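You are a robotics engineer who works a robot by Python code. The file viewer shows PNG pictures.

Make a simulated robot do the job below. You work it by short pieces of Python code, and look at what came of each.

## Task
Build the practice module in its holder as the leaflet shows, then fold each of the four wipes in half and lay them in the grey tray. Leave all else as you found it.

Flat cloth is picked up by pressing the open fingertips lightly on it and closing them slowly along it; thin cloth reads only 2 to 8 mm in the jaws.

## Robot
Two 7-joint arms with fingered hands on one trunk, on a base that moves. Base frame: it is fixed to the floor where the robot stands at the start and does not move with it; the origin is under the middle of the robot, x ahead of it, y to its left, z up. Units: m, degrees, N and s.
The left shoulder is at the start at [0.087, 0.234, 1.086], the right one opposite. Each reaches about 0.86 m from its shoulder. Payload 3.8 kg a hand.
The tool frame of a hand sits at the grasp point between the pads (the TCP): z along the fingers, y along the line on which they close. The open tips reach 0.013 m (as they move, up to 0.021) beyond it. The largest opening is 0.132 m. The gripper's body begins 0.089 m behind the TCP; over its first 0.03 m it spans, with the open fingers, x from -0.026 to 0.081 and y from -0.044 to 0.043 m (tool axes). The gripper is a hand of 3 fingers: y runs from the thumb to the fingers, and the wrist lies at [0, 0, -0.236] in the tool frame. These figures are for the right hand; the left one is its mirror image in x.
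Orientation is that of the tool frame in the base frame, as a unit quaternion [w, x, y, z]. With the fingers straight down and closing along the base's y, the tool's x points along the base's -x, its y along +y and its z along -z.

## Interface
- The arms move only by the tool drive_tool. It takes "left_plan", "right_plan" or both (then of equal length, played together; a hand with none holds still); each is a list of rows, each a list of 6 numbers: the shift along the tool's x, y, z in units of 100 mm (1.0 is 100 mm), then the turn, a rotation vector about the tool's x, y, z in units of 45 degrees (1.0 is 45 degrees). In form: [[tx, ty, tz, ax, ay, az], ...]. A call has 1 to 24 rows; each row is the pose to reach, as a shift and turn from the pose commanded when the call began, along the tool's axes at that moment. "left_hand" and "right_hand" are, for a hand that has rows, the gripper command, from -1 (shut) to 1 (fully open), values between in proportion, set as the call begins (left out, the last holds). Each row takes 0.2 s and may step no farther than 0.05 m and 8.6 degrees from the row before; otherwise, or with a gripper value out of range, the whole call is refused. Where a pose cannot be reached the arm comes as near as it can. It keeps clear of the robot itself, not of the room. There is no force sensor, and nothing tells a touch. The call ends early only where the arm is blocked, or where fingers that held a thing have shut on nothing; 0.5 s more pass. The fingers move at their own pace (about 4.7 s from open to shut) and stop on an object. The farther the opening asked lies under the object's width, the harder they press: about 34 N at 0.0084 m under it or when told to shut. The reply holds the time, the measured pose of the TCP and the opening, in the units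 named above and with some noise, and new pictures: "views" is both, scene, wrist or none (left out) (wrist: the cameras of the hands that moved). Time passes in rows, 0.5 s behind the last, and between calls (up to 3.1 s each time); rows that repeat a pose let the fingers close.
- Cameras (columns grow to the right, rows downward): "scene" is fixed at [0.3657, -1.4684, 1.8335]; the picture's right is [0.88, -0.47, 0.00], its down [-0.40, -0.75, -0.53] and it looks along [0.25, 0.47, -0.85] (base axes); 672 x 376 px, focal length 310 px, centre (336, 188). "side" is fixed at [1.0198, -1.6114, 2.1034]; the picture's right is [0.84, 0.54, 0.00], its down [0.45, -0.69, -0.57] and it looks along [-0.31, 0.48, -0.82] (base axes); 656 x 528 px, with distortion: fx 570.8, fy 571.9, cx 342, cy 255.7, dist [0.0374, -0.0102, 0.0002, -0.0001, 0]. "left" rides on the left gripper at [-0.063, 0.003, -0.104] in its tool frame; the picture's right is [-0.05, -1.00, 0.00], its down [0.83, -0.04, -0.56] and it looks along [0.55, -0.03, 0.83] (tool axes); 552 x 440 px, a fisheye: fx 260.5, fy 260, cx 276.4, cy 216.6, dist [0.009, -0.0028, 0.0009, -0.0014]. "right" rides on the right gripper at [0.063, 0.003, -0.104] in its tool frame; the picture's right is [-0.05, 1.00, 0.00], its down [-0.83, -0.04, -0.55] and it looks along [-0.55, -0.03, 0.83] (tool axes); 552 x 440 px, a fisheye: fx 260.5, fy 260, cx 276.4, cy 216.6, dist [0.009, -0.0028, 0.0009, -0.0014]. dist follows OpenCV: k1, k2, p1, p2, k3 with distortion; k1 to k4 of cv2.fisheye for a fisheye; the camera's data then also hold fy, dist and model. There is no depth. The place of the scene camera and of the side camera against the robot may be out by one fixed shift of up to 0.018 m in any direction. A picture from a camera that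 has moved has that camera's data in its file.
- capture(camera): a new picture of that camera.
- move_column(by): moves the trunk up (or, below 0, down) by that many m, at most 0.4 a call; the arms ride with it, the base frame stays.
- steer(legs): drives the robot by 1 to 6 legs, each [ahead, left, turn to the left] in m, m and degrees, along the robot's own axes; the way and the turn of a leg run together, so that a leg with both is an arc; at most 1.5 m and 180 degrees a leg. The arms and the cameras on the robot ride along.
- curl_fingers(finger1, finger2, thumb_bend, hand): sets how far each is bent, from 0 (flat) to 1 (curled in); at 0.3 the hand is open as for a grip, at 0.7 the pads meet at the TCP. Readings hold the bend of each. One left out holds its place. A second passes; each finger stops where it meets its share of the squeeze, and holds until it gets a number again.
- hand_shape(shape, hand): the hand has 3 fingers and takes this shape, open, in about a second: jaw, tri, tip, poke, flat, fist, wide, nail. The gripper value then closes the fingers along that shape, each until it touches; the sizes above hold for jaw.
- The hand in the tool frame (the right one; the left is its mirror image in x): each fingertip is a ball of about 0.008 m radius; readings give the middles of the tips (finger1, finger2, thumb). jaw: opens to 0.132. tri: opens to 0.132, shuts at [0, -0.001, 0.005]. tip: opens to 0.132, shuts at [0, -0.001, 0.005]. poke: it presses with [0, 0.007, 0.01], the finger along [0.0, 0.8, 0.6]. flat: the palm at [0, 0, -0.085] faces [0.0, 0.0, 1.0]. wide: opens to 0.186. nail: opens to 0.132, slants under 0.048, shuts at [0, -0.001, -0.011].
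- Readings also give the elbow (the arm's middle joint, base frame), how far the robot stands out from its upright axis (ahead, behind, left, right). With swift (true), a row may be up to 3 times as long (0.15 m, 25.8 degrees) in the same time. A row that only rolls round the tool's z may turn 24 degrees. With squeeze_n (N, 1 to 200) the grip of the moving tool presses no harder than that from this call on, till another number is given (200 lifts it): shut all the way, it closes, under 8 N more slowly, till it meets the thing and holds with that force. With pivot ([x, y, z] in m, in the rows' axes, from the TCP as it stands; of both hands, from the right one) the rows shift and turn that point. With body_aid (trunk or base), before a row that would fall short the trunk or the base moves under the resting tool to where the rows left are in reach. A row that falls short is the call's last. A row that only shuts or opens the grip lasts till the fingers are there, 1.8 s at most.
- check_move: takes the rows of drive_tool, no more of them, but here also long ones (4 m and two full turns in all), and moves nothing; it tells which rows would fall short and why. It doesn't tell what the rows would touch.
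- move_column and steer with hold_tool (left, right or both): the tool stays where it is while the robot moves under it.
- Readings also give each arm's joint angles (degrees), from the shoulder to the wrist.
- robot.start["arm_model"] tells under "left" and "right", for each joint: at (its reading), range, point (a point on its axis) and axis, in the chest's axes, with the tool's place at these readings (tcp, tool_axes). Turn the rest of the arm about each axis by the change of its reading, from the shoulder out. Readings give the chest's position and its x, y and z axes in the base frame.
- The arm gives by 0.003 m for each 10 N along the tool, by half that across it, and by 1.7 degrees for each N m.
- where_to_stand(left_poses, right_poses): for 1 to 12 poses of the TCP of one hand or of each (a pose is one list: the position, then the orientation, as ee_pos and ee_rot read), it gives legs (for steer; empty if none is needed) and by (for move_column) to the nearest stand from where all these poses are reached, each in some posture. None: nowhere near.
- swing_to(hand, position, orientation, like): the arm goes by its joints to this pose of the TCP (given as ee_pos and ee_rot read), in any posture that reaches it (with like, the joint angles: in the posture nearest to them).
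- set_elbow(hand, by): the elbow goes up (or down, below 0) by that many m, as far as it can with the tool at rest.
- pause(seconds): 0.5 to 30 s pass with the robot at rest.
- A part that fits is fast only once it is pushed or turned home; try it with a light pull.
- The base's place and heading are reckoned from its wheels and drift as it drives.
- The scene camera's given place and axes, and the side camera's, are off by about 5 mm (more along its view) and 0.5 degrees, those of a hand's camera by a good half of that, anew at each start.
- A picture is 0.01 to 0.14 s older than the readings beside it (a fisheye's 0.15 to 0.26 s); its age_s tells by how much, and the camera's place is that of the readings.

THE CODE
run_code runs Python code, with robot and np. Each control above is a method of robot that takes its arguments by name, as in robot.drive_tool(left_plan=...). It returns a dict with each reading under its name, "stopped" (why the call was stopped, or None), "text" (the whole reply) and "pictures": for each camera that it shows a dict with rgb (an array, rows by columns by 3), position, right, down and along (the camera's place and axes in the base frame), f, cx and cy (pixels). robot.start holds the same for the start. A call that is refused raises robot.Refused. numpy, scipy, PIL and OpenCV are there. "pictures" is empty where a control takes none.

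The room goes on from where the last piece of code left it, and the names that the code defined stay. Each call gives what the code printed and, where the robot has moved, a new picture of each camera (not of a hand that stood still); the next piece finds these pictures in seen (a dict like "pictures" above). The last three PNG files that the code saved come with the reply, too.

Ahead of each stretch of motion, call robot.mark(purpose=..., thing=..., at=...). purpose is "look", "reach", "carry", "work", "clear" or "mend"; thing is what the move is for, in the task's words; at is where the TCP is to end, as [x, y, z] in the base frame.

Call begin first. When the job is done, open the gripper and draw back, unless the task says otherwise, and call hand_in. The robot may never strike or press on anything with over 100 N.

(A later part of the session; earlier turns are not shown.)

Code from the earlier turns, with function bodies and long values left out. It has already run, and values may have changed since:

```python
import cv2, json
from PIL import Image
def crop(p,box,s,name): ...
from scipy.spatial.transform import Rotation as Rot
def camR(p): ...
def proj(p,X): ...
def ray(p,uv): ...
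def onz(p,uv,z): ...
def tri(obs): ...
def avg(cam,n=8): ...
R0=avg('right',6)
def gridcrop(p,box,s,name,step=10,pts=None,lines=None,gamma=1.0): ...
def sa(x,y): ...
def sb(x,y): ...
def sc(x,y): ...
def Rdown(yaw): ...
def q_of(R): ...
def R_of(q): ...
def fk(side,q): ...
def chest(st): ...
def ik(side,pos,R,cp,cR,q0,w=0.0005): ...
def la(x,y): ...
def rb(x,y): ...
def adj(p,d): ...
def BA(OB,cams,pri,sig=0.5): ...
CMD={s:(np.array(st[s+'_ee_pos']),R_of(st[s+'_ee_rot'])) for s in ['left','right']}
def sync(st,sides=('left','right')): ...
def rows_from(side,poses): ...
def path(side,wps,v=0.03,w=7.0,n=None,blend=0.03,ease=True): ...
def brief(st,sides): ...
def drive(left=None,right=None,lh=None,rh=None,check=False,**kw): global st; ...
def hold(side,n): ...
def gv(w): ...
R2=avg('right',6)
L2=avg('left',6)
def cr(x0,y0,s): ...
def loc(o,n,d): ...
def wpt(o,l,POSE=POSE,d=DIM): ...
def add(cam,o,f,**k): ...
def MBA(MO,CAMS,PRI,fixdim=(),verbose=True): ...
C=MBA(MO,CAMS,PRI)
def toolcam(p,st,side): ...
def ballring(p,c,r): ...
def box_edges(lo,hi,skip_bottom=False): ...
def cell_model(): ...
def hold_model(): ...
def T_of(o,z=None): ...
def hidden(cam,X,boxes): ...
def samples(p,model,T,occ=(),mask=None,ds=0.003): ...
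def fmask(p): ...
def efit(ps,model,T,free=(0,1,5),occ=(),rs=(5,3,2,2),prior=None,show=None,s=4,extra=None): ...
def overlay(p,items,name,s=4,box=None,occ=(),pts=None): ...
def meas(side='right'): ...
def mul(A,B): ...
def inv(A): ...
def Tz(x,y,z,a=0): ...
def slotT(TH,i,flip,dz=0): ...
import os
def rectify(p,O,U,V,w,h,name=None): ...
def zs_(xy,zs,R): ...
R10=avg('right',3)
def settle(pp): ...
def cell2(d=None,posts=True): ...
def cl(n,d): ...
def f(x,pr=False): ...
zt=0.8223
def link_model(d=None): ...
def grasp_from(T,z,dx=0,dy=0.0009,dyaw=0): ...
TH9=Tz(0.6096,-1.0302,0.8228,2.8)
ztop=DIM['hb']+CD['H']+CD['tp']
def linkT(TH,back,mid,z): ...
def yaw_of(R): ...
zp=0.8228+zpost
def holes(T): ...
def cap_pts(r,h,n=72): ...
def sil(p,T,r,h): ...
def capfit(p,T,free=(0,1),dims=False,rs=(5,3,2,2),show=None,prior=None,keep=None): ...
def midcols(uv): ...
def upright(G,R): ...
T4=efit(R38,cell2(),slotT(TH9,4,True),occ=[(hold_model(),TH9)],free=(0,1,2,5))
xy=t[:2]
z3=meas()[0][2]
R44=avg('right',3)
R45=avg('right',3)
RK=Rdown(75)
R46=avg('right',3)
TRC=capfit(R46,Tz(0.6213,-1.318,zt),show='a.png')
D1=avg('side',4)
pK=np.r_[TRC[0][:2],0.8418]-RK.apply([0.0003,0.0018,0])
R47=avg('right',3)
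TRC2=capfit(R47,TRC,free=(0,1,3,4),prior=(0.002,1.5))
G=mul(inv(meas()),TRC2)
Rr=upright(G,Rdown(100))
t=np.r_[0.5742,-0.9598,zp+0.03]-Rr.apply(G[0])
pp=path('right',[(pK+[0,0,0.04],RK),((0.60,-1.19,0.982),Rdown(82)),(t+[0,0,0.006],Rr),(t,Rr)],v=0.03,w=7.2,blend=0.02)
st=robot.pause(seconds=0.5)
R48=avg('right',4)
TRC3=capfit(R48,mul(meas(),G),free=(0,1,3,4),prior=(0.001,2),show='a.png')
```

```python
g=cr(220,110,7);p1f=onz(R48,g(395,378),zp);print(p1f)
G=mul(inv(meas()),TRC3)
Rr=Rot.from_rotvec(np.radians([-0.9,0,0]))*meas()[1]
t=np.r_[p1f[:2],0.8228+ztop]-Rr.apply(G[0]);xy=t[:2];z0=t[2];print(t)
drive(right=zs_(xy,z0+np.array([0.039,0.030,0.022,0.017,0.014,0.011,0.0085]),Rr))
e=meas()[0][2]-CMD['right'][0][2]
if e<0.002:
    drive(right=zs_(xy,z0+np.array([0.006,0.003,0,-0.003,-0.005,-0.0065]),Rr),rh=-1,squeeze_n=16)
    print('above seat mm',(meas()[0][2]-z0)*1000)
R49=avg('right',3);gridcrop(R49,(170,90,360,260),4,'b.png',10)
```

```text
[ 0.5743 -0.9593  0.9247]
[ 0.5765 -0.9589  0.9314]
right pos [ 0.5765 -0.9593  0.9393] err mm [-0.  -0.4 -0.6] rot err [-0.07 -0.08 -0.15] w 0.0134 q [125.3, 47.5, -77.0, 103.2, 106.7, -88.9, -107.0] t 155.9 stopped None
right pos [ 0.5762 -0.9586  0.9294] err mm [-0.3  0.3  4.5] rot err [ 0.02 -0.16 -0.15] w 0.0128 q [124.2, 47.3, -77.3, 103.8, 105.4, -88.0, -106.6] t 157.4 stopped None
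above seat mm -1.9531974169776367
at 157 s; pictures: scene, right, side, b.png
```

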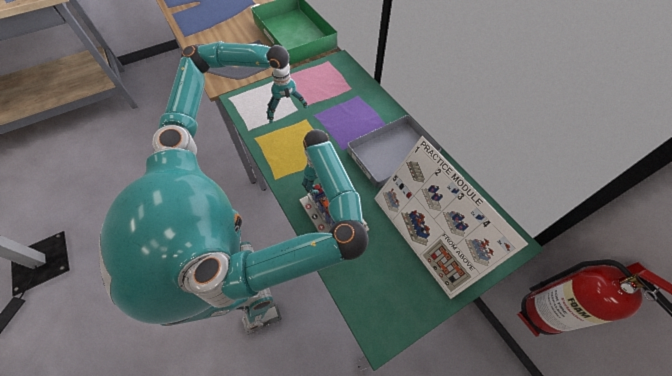

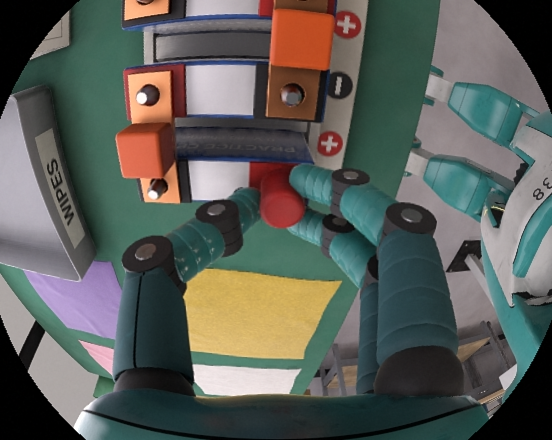

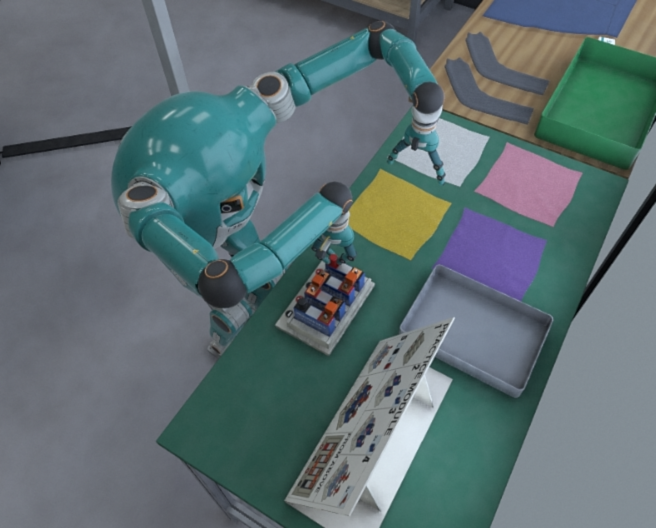

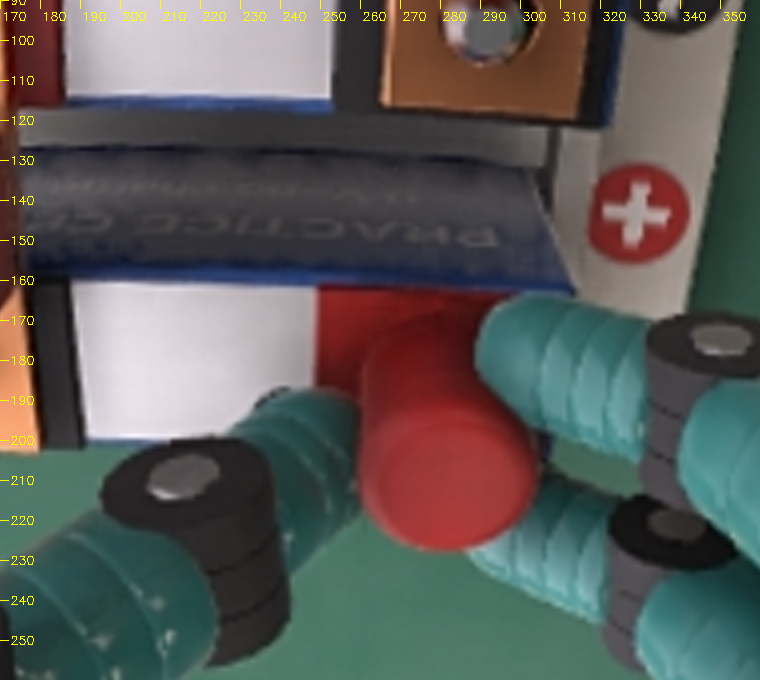

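```python
robot.mark(purpose='clear',thing='red cap',at=[0.576,-0.955,0.99])
zc=meas()[0][2]
drive(right=zs_(xy,(zc-0.0005,zc+0.0005,zc+0.001),Rr),rh=gv(0.034))
drive(right=path('right',[((xy[0],xy[1],0.985),Rr)],v=0.022))
def refit_fixed(P_,key):
    q=dict(C[key]);q['rgb']=P_['rgb'];return q
def ortho(p,x0,x1,y0,y1,z,s=2000,name=None,grid=0.05):
    # top view: picture up = +x, picture left = +y
    w=int((y1-y0)*s);h=int((x1-x0)*s)
    o=rectify(p,[x1,y1,z],[0,y0-y1,0],[x0-x1,0,0],w,h).copy()
    for x in np.arange(np.ceil(x0/grid)*grid,x1,grid):
        Y=int((x1-x)*s);cv2.line(o,(0,Y),(10,Y),(0,255,255),1);cv2.putText(o,'%.2f'%x,(12,Y+4),0,0.4,(0,255,255),1)
        for y in np.arange(np.ceil(y0/grid)*grid,y1,grid): cv2.circle(o,(int((y1-y)*s),Y),1,(255,0,0),-1)
    for y in np.arange(np.ceil(y0/grid)*grid,y1,grid):
        X=int((y1-y)*s);cv2.line(o,(X,0),(X,10),(0,255,255),1);cv2.putText(o,'%.2f'%y,(X-18,22),0,0.4,(0,255,255),1)
    if name: Image.fromarray(o).save(name)
    return o
ortho(C['D'],0.4,1.15,-1.15,-0.15,zt+0.002,1200,'a.png')
gridcrop(C['D'],(385,245,570,405),5,'b.png',20);gridcrop(C['S'],(335,100,450,200),8,'c.png',10)
```

```text
right pos [ 0.5769 -0.9592  0.9302] err mm [ 0.4 -0.3 -0.2] rot err [-0.07 -0.08 -0.15] w 0.034 q [124.2, 47.3, -77.2, 103.6, 105.6, -88.3, -106.8] t 158.5 stopped None
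right pos [ 0.5762 -0.9591  0.9855] err mm [-0.3 -0.2  0.5] rot err [0.01 0.   0.02] w 0.0344 q [129.5, 48.0, -74.6, 100.4, 111.1, -93.1, -108.1] t 159.6 stopped None
at 160 s; pictures: scene, right, side, a.png, b.png, c.png
```

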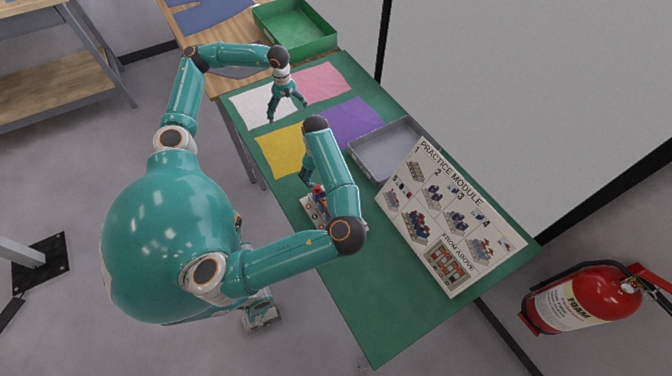

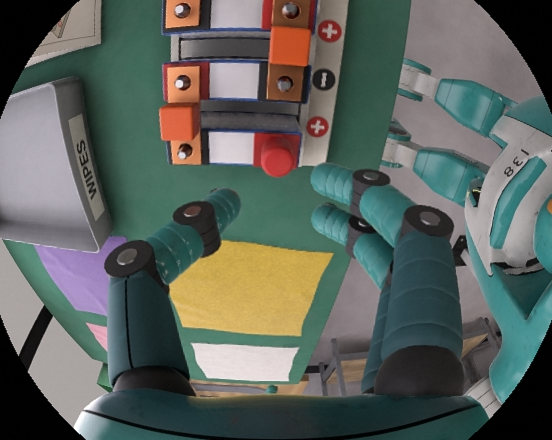

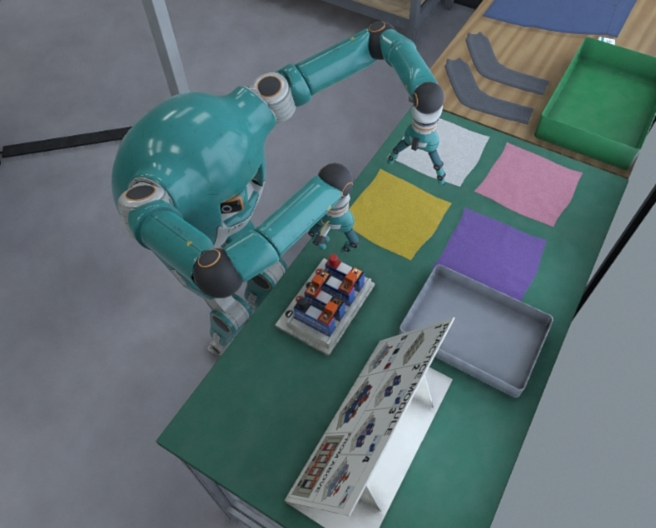

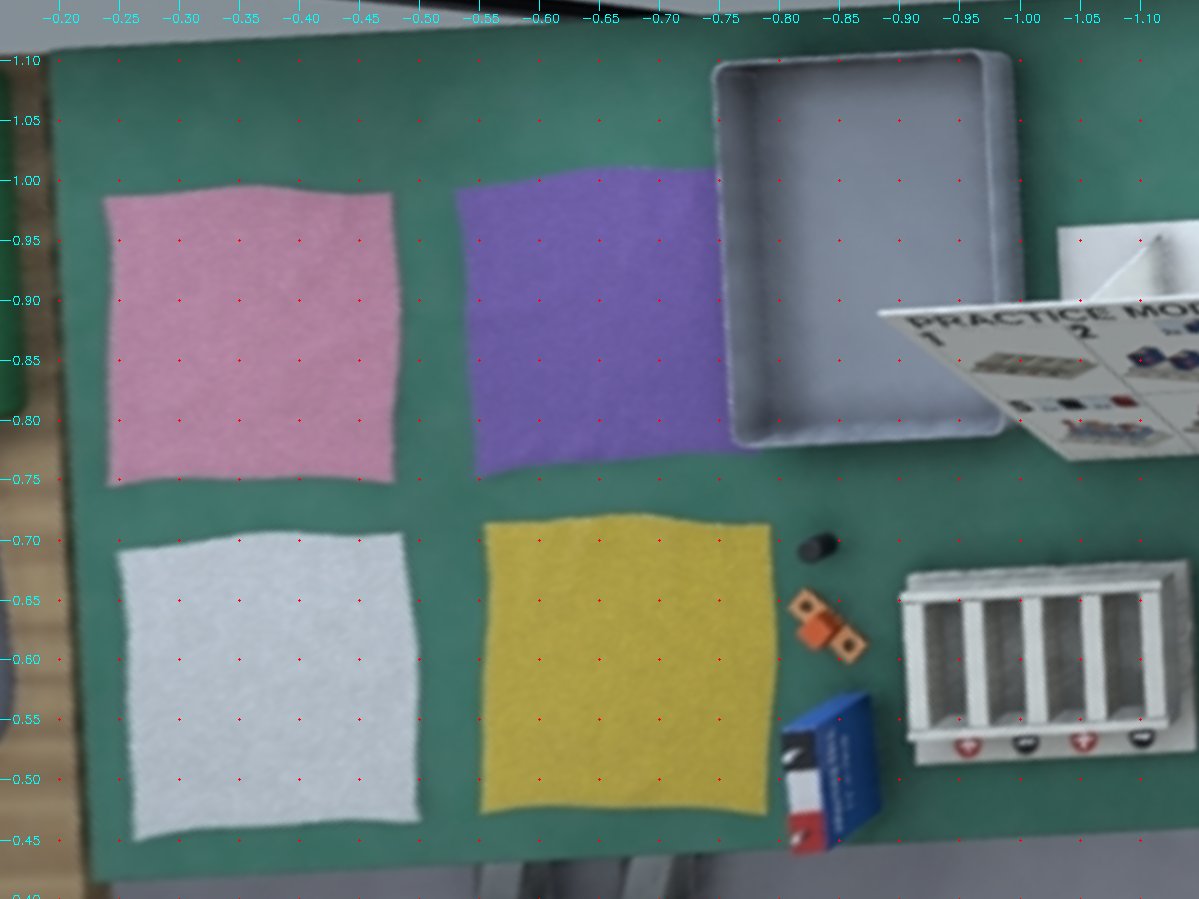

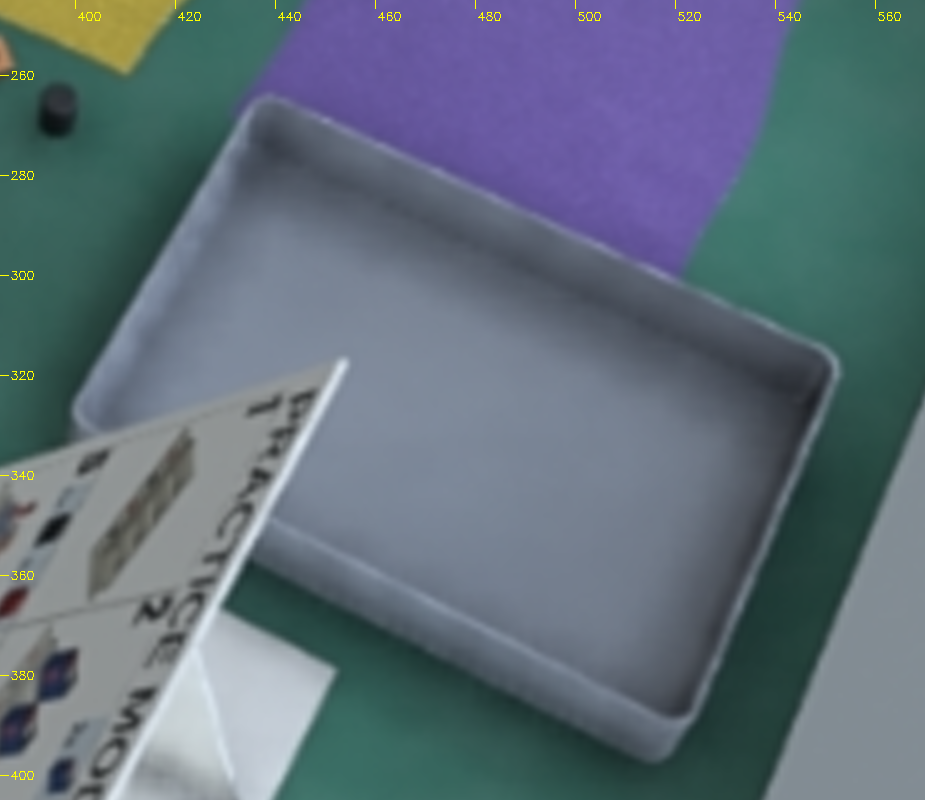

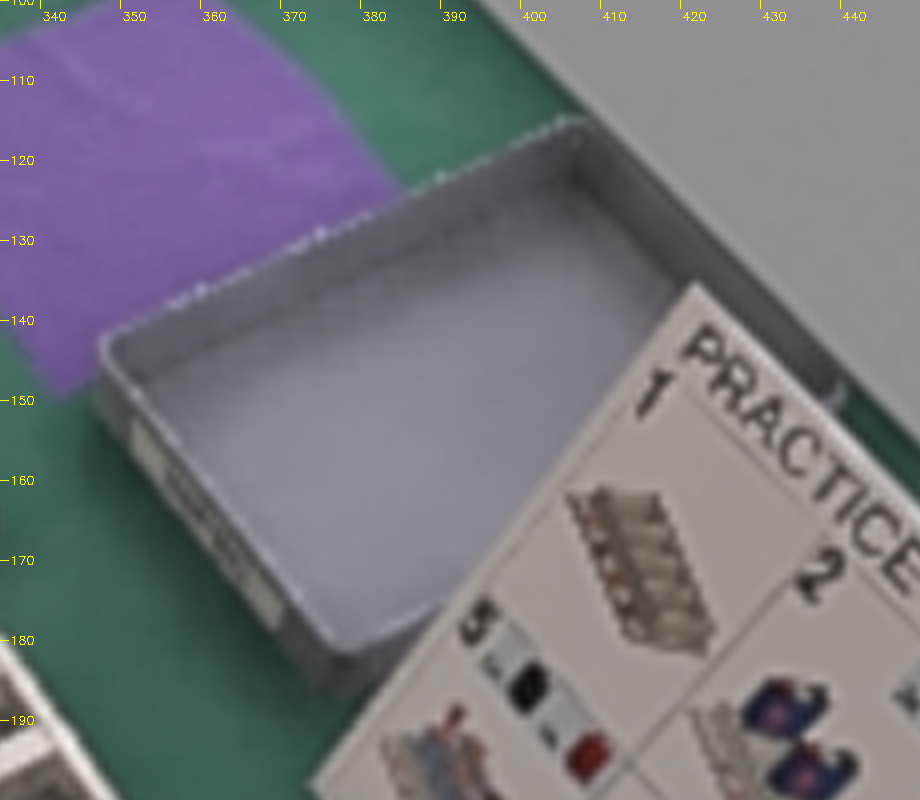

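```python
gd=cr(385,245,5);gs=cr(335,100,8)
TR_={}
for k,a,b in [('FL',(258,89),(96,343)),('BL',(846,356),(576,113)),('BR',(686,726),(852,398)),('FR',(68,414),(337,657))]:
    TR_[k],e=tri([(C['D'],gd(*a)),(C['S'],gs(*b))]);print(k,TR_[k],e)
print(onz(C['D'],gd(657,768),zt),onz(C['S'],gs(330,700),zt))
# wall
print('wall foot',onz(C['S'],(560,221),0),onz(C['S'],(650,170),0),onz(C['S'],(378,82),0.8), onz(C['D'],(580,310),0.8))
# body front from the right camera
for k in ['trunk travel left (down, up)','stands out','chest position']: print(k,st[k])
D2=avg('side',4);S2=avg('scene',4)
print(tri([(R2,(300,0)),(R10,(380,0))]))
gridcrop(D2,(100,60,400,380),3,'a.png',20)
```

```text
FL [ 0.7861 -0.7971  0.8762] [array([-0.1,  0.2]), array([-0.1, -0.2])]
BL [ 1.0952 -0.7731  0.8681] [array([-0.1,  0.1]), array([-0. , -0.1])]
BR [ 1.1049 -0.9948  0.8687] [array([-0.9,  1.5]), array([-0.4, -0.9])]
FR [ 0.7964 -1.009   0.8696] [array([-0.2,  0.3]), array([-0.1, -0.2])]
[ 1.1047 -0.9931  0.8223] [ 0.8011 -1.0058  0.8223]
wall foot [ 2.0766 -1.3972  0.    ] [ 2.9789 -1.4159 -0.    ] [ 1.1456 -0.4733  0.8   ] [ 1.1471 -0.6728  0.8   ]
trunk travel left (down, up) [-0.377, 0.105]
stands out [0.57, 0.28, 0.57, 0.37]
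chest position [0.1729, -0.941, 1.0759]
(array([ 0.3874, -1.0006,  0.5705]), [array([-3.2, 13.8]), array([  0.6, -15.2])])
at 160 s; pictures: a.png
```

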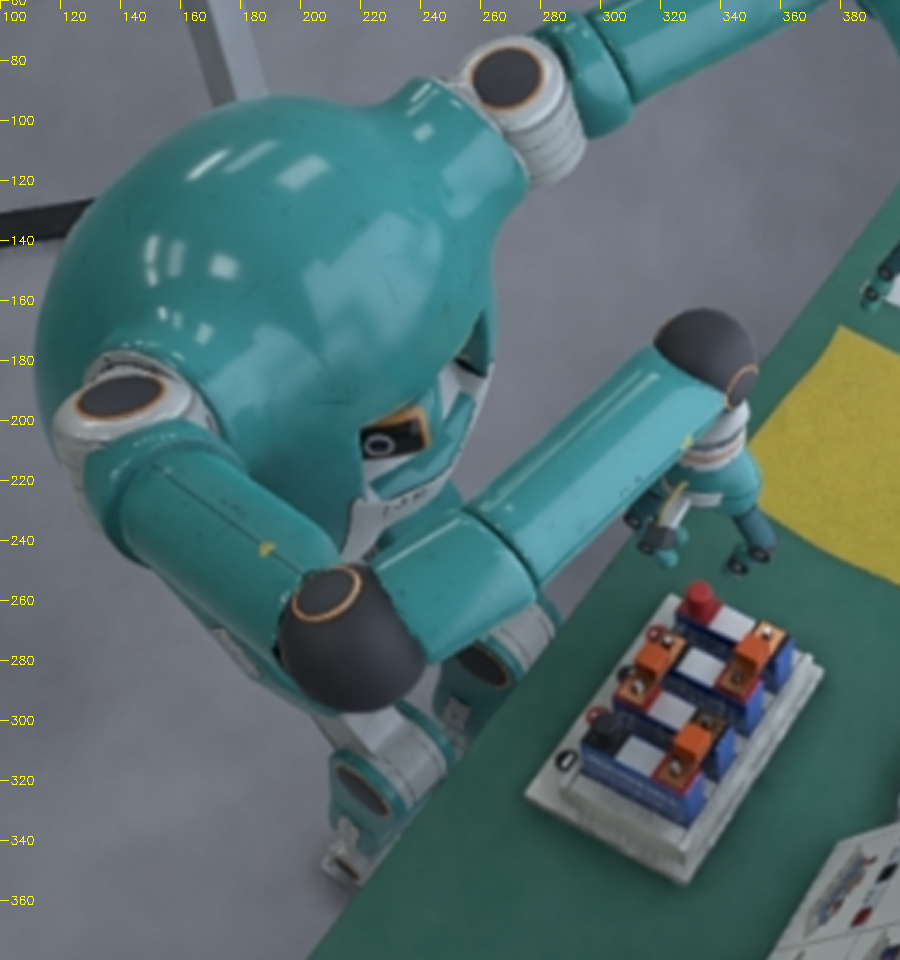

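```python
print('138',tri([(C['L1'],(236,333)),(C['D'],(235,226.7)),(R48,(512,178))]))
print('lens',tri([(C['L1'],(248,399)),(C['D'],(226,208.3))]))
print('knee L',tri([(C['L1'],(204,222)),(R48,(412,150))]),'knee R',tri([(C['L1'],(273,222)),(R48,(430,85))]))
def ony(p,uv,y):
    d=ray(p,uv);o=np.array(p['position']);return o+d*(y-o[1])/d[1]
for uv in [(240,225),(236,205),(225,185),(240,245)]: print(uv,ony(C['S'],uv,-0.94))
Lx=avg('left',3);Rx=avg('right',3)
gridcrop(Rx,(380,0,552,400),2.5,'a.png',20);gridcrop(L2,(0,140,200,420),3,'b.png',20)
gridcrop(R0,(300,0,552,180),4,'c.png',20)
```

```text
138 (array([ 0.2695, -0.9778,  0.8662]), [array([-3.2, -2.4]), array([ 1. , -2.2]), array([ 3.9, -7. ])])
lens (array([ 0.2856, -1.0088,  0.9803]), [array([ 0.8, -0.4]), array([ 0.2, -0.5])])
knee L (array([-0.083 , -0.7331,  0.0892]), [array([1.8, 1. ]), array([-1.5,  1.4])]) knee R (array([-0.3854, -1.0587, -0.3711]), [array([-0.8,  0.4]), array([-0.2, -1. ])])
(240, 225) [ 0.2911 -0.94    0.8721]
(236, 205) [ 0.3122 -0.94    0.996 ]
(225, 185) [ 0.3132 -0.94    1.1105]
(240, 245) [ 0.2531 -0.94    0.7335]
at 160 s; pictures: a.png, b.png, c.png
```

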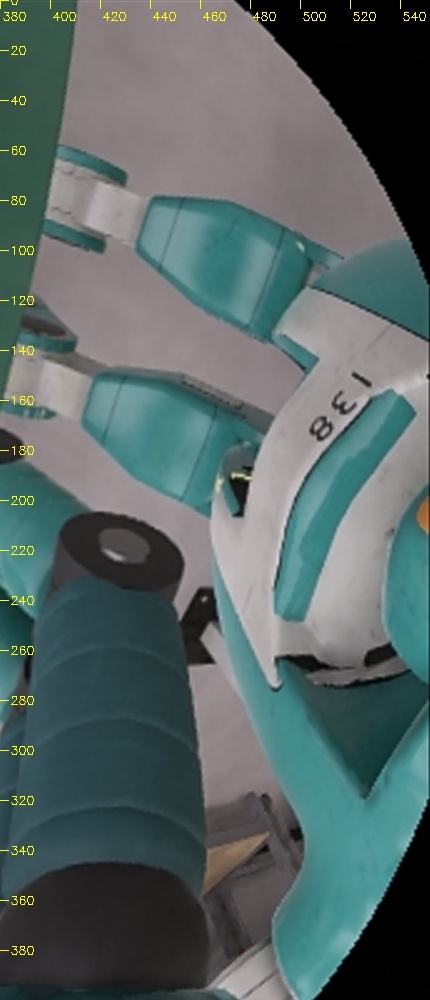

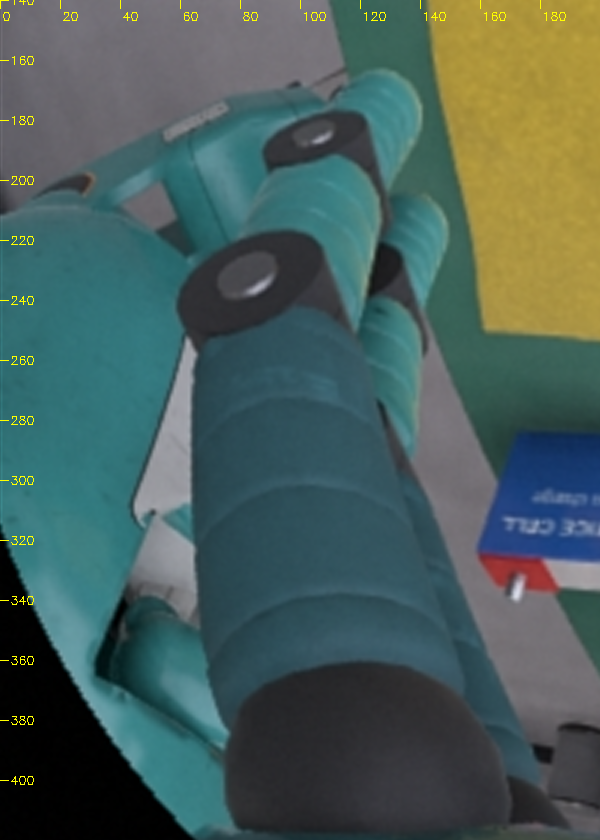

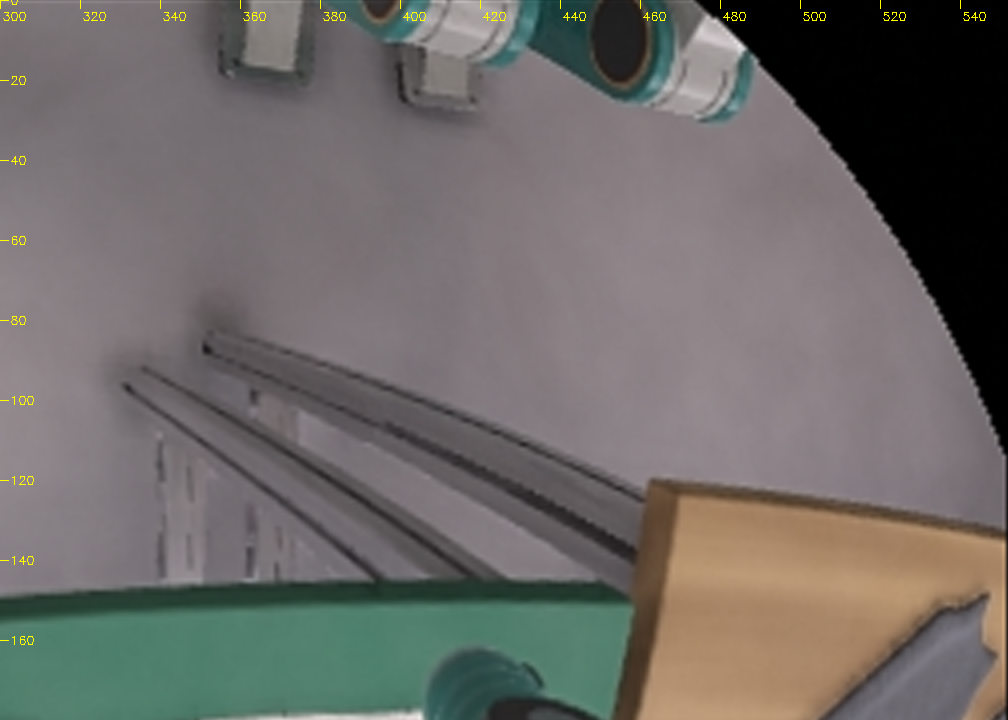

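```python
def Rp(yaw,roll=1.7):   # pinch pose: thumb levelled with the fingers
    return Rdown(yaw)*Rot.from_euler('x',-roll,degrees=True)
print(Rp(90).apply([[0,0.02,0.005],[0,-0.02,0.0038]]))
robot.mark(purpose='reach',thing='yellow wipe',at=[0.594,-0.77,0.837])
pr=path('right',[((0.585,-0.87,0.965),Rp(95)),((0.594,-0.77,0.88),Rp(90))],v=0.028)
pl=path('left',[((0.594,-0.585,0.883),Rp(90))],n=len(pr))
drive(left=settle(pl),right=settle(pr),lh=gv(0.045),rh=gv(0.045),squeeze_n=200)
st=robot.pause(seconds=1.0);brief(st,['left','right']);print(st['left_fingertips'],st['right_fingertips'])
Ra=avg('right',3);La=avg('left',3)
a=ortho(Ra,0.44,0.76,-0.83,-0.51,zt+0.002,1800);b=ortho(La,0.44,0.76,-0.83,-0.51,zt+0.005,1800)
Image.fromarray(np.hstack([b,a])).save('a.png')
```

```text
[[-0.0201  0.     -0.0044]
 [ 0.0199 -0.     -0.0044]]
left pos [ 0.5938 -0.585   0.8837] err mm [-0.2  0.   0.7] rot err [ 0.16 -0.24 -0.33] w 0.0441 q [101.5, 95.5, -72.9, 110.9, -78.8, 85.6, 39.5] t 162.3 stopped None
right pos [ 0.5938 -0.7704  0.88  ] err mm [-0.2 -0.4  0. ] rot err [ 0.08  0.16 -0.  ] w 0.0447 q [128.1, 11.2, -82.2, 63.9, 103.3, -86.2, -101.1] t 162.3 stopped None
left pos [ 0.5938 -0.585   0.8837] err mm [-0.2  0.   0.7] rot err [ 0.16 -0.24 -0.33] w 0.0445 q [101.5, 95.5, -72.9, 110.9, -78.7, 85.6, 39.5] t 163.3 stopped None
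right pos [ 0.5937 -0.7705  0.8799] err mm [-0.3 -0.5 -0.1] rot err [ 0.08  0.16 -0.  ] w 0.0447 q [128.1, 11.2, -82.2, 63.9, 103.3, -86.2, -101.1] t 163.3 stopped None
[[-0.0116, 0.0301, 0.0052], [0.0118, 0.0297, 0.0048], [0.0003, -0.0317, 0.0038]] [[0.0122, 0.0301, 0.0048], [-0.0123, 0.0302, 0.0056], [-0.0007, -0.0317, 0.0034]]
at 163 s; pictures: scene, right, left, side, a.png
```

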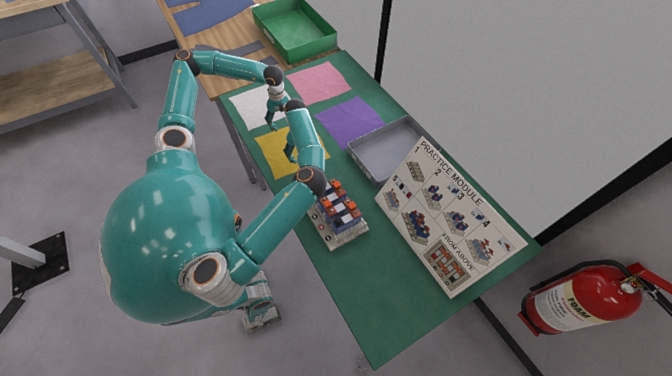

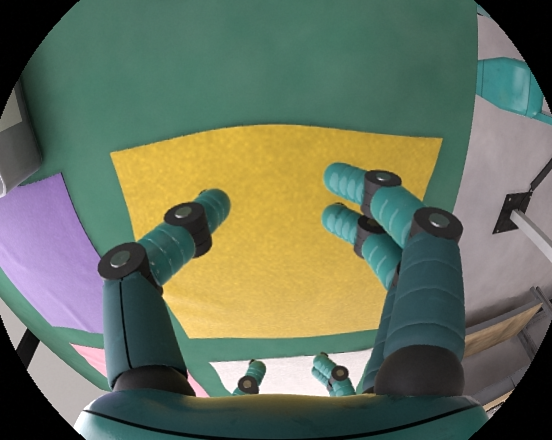

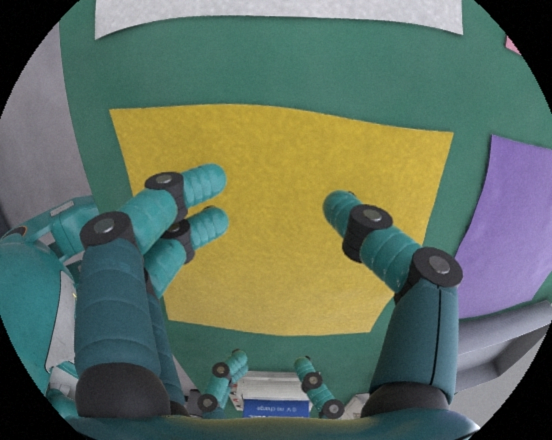

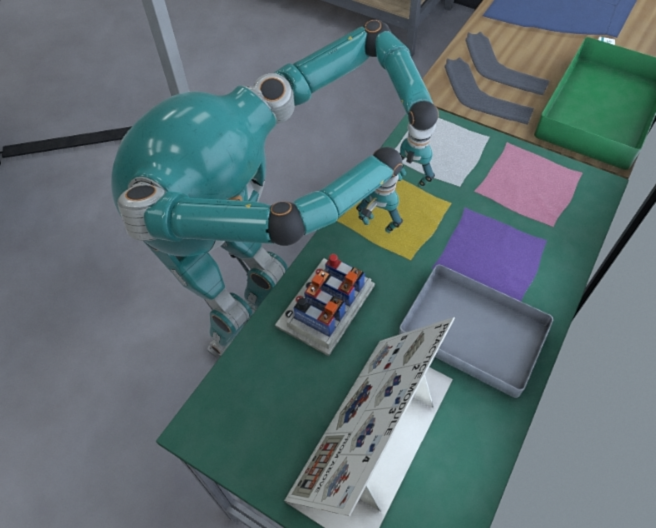

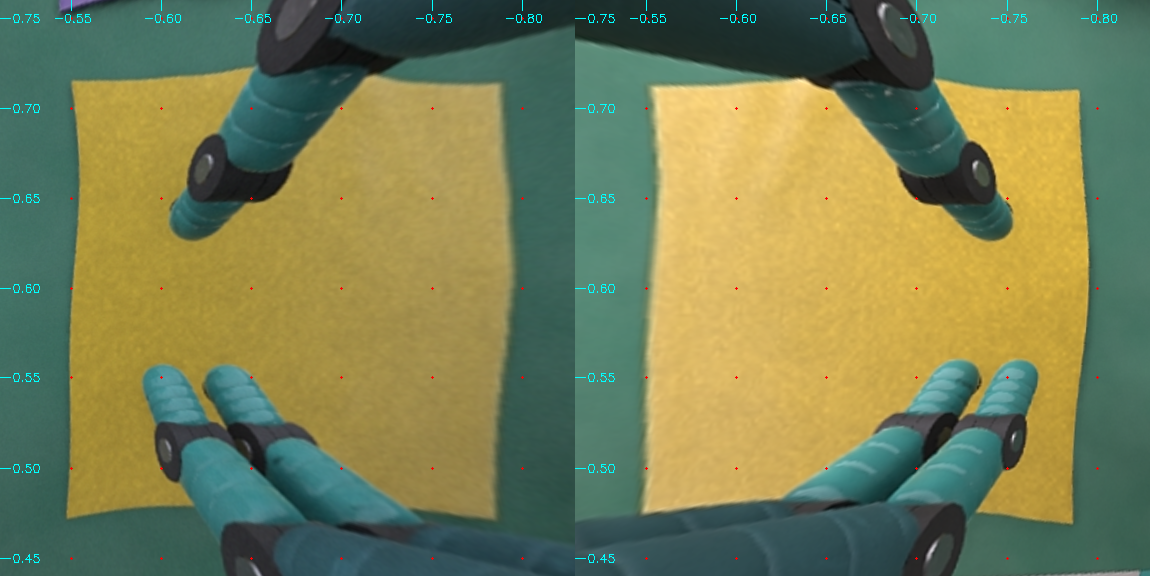

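```python
xl=np.array([0.595,-0.581]);xr=np.array([0.591,-0.766]);RP=Rp(90)
dz=np.array([0.036,0.022,0.011,0.005,0.002,0])
drive(left=zs_(xl,0.8385+dz,RP),right=zs_(xr,0.8355+dz,RP))
print(st['left_fingertips'],st['right_fingertips'])
```

```text
left pos [ 0.5945 -0.581   0.8387] err mm [-0.5  0.   0.2] rot err [0.   0.08 0.  ] w 0.0445 q [96.6, 94.2, -74.9, 110.6, -82.0, 79.7, 39.3] t 164.7 stopped None
right pos [ 0.5912 -0.7663  0.837 ] err mm [ 0.2 -0.3  1.5] rot err [ 0.24  0.   -0.  ] w 0.0449 q [125.0, 9.3, -85.2, 63.6, 101.4, -82.1, -100.6] t 164.7 stopped None
[[-0.0116, 0.0301, 0.0052], [0.0118, 0.0297, 0.0048], [0.0003, -0.0317, 0.0038]] [[0.0122, 0.0301, 0.0048], [-0.0123, 0.0302, 0.0056], [-0.0007, -0.0317, 0.0034]]
at 165 s; pictures: scene, right, left, side
```

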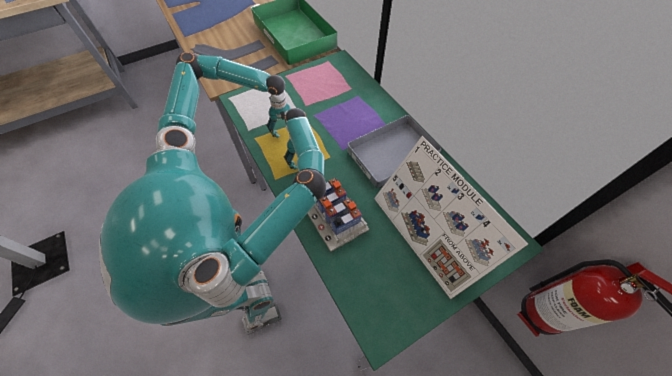

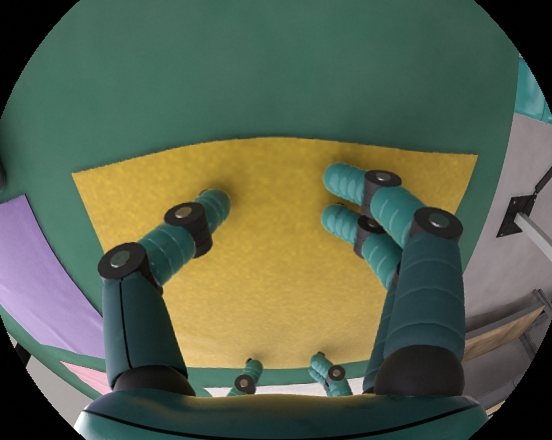

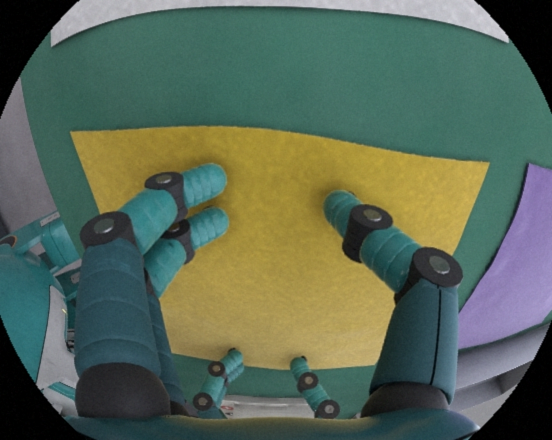

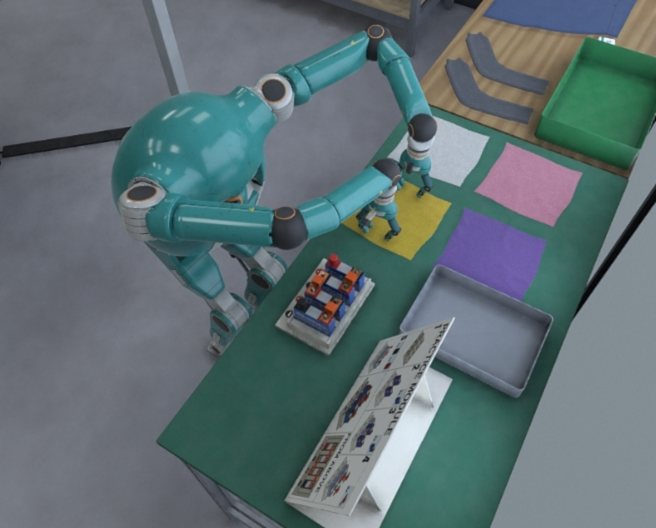

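```python
zl=0.8368
drive(left=zs_(xl,[zl],RP))
if meas('left')[0][2]-zl<0.001:
    zl-=0.0015;drive(left=zs_(xl,[zl],RP))
drive(left=hold('left',9),right=hold('right',9),lh=-1,rh=-1)
print(st['left_fingertips'],st['right_fingertips'])
```

```text
left pos [ 0.5946 -0.5811  0.8374] err mm [-0.4 -0.1  0.6] rot err [-0.   -0.08  0.  ] w 0.0445 q [96.4, 94.2, -75.0, 110.6, -82.2, 79.5, 39.3] t 165.3 stopped None
left pos [ 0.5947 -0.5811  0.8369] err mm [-0.3 -0.1  1.6] rot err [-0.   -0.08  0.  ] w 0.0449 q [96.3, 94.2, -75.0, 110.7, -82.3, 79.3, 39.4] t 165.7 stopped None
left pos [ 0.595  -0.5814  0.8365] err mm [ 0.  -0.4  1.2] rot err [-0.   -0.08 -0.16] w 0.0019 q [96.3, 94.0, -75.0, 110.5, -82.3, 79.4, 39.3] t 170.1 stopped None
right pos [ 0.5906 -0.7656  0.8378] err mm [-0.4  0.4  2.3] rot err [0.41 0.16 0.16] w 0.0 q [125.0, 9.3, -85.1, 63.7, 101.5, -82.1, -100.7] t 170.1 stopped None
[[-0.0116, -0.0038, 0.0025], [0.0121, 0.0004, 0.0029], [0.0, -0.0104, 0.0023]] [[0.0121, 0.0041, 0.0036], [-0.0115, 0.0039, 0.0058], [-0.0006, -0.0055, 0.004]]
at 170 s; pictures: scene, right, left, side
```

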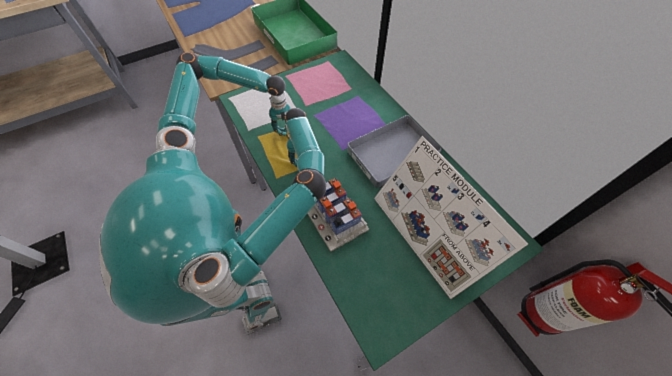

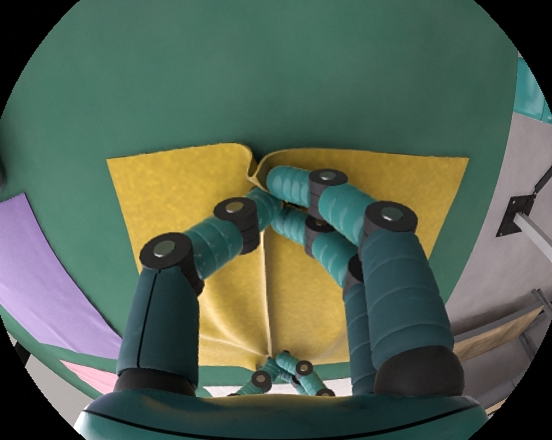

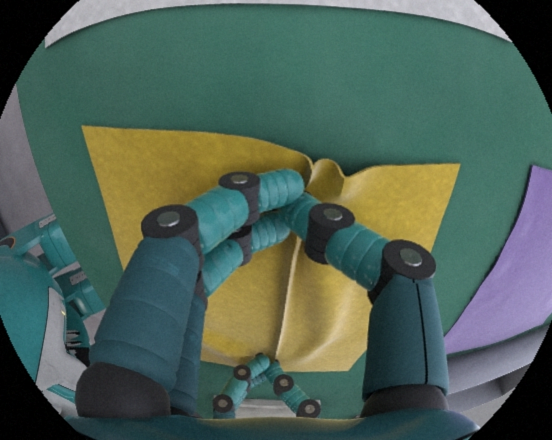

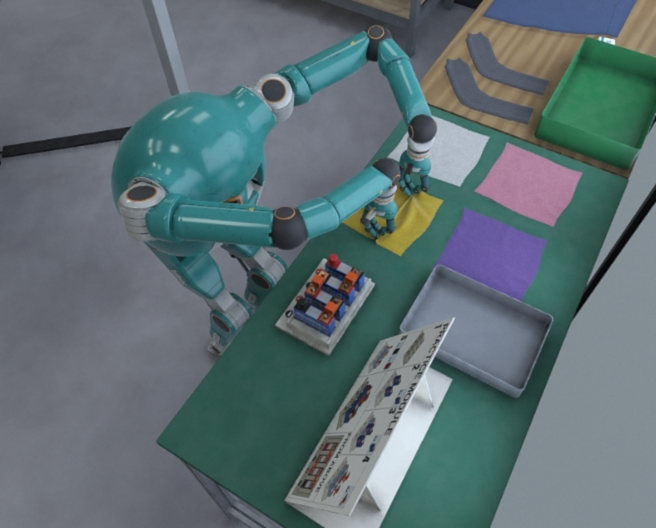

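```python
Rb=avg('right',3);Lb=avg('left',3)
a=ortho(Rb,0.44,0.76,-0.83,-0.51,zt+0.002,1800);b=ortho(Lb,0.44,0.76,-0.83,-0.51,zt+0.002,1800)
Image.fromarray(np.hstack([b,a])).save('a.png')
gridcrop(Lb,(220,130,400,290),3.5,'b.png',20);gridcrop(Rb,(180,120,360,280),3.5,'c.png',20)
Image.fromarray(np.hstack([np.array(Image.open('b.png')),np.array(Image.open('c.png'))])).save('b.png');os.remove('c.png')
```

```text
at 170 s; pictures: a.png, b.png
```

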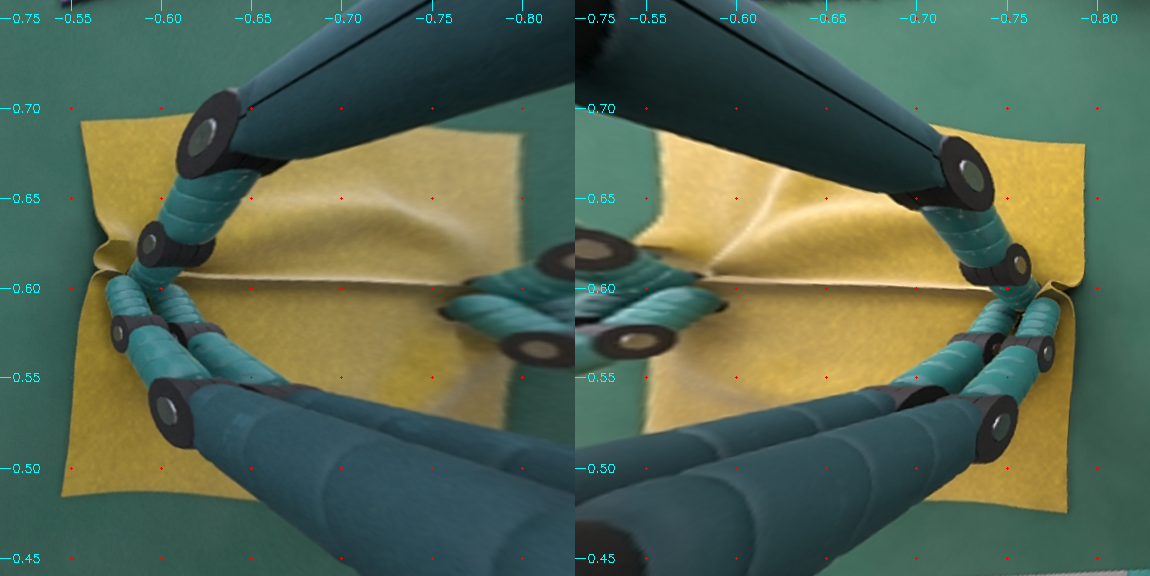

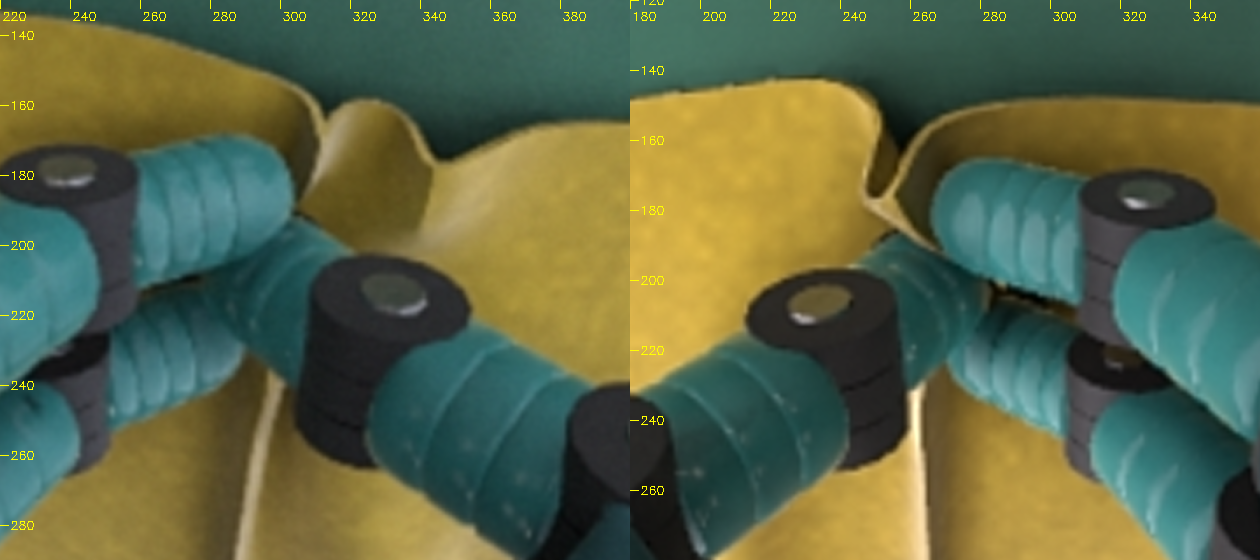

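```python
robot.mark(purpose='mend',thing='yellow wipe, centre the pinch',at=[0.577,-0.766,0.837])
drive(left=hold('left',8),right=hold('right',8),lh=gv(0.045),rh=gv(0.045))
print(st['left_fingertips'],st['right_fingertips'])
Rb=avg('right',3);Lb=avg('left',3)
def two(Lb,Rb,box,name='a.png',s=1800,z=zt+0.002):
    a=ortho(Rb,*box,z,s);b=ortho(Lb,*box,z,s);Image.fromarray(np.hstack([b,a])).save(name)
two(Lb,Rb,(0.44,0.76,-0.83,-0.51))
```

```text
left pos [ 0.5947 -0.5811  0.8374] err mm [-0.3 -0.1  2.1] rot err [-0.   -0.24  0.  ] w 0.0447 q [96.3, 94.2, -74.9, 110.7, -82.3, 79.3, 39.4] t 172.8 stopped None
right pos [ 0.5901 -0.7664  0.8367] err mm [-0.9 -0.4  1.2] rot err [ 0.16  0.08 -0.  ] w 0.03 q [124.9, 9.3, -85.2, 63.7, 101.5, -82.1, -100.6] t 172.8 stopped None
[[-0.0123, 0.0305, 0.0047], [0.0116, 0.0304, 0.005], [0.0, -0.0319, 0.0051]] [[0.012, 0.0243, 0.0051], [-0.0125, 0.0201, 0.005], [0.0, -0.021, 0.0038]]
at 173 s; pictures: scene, right, left, side, a.png
```

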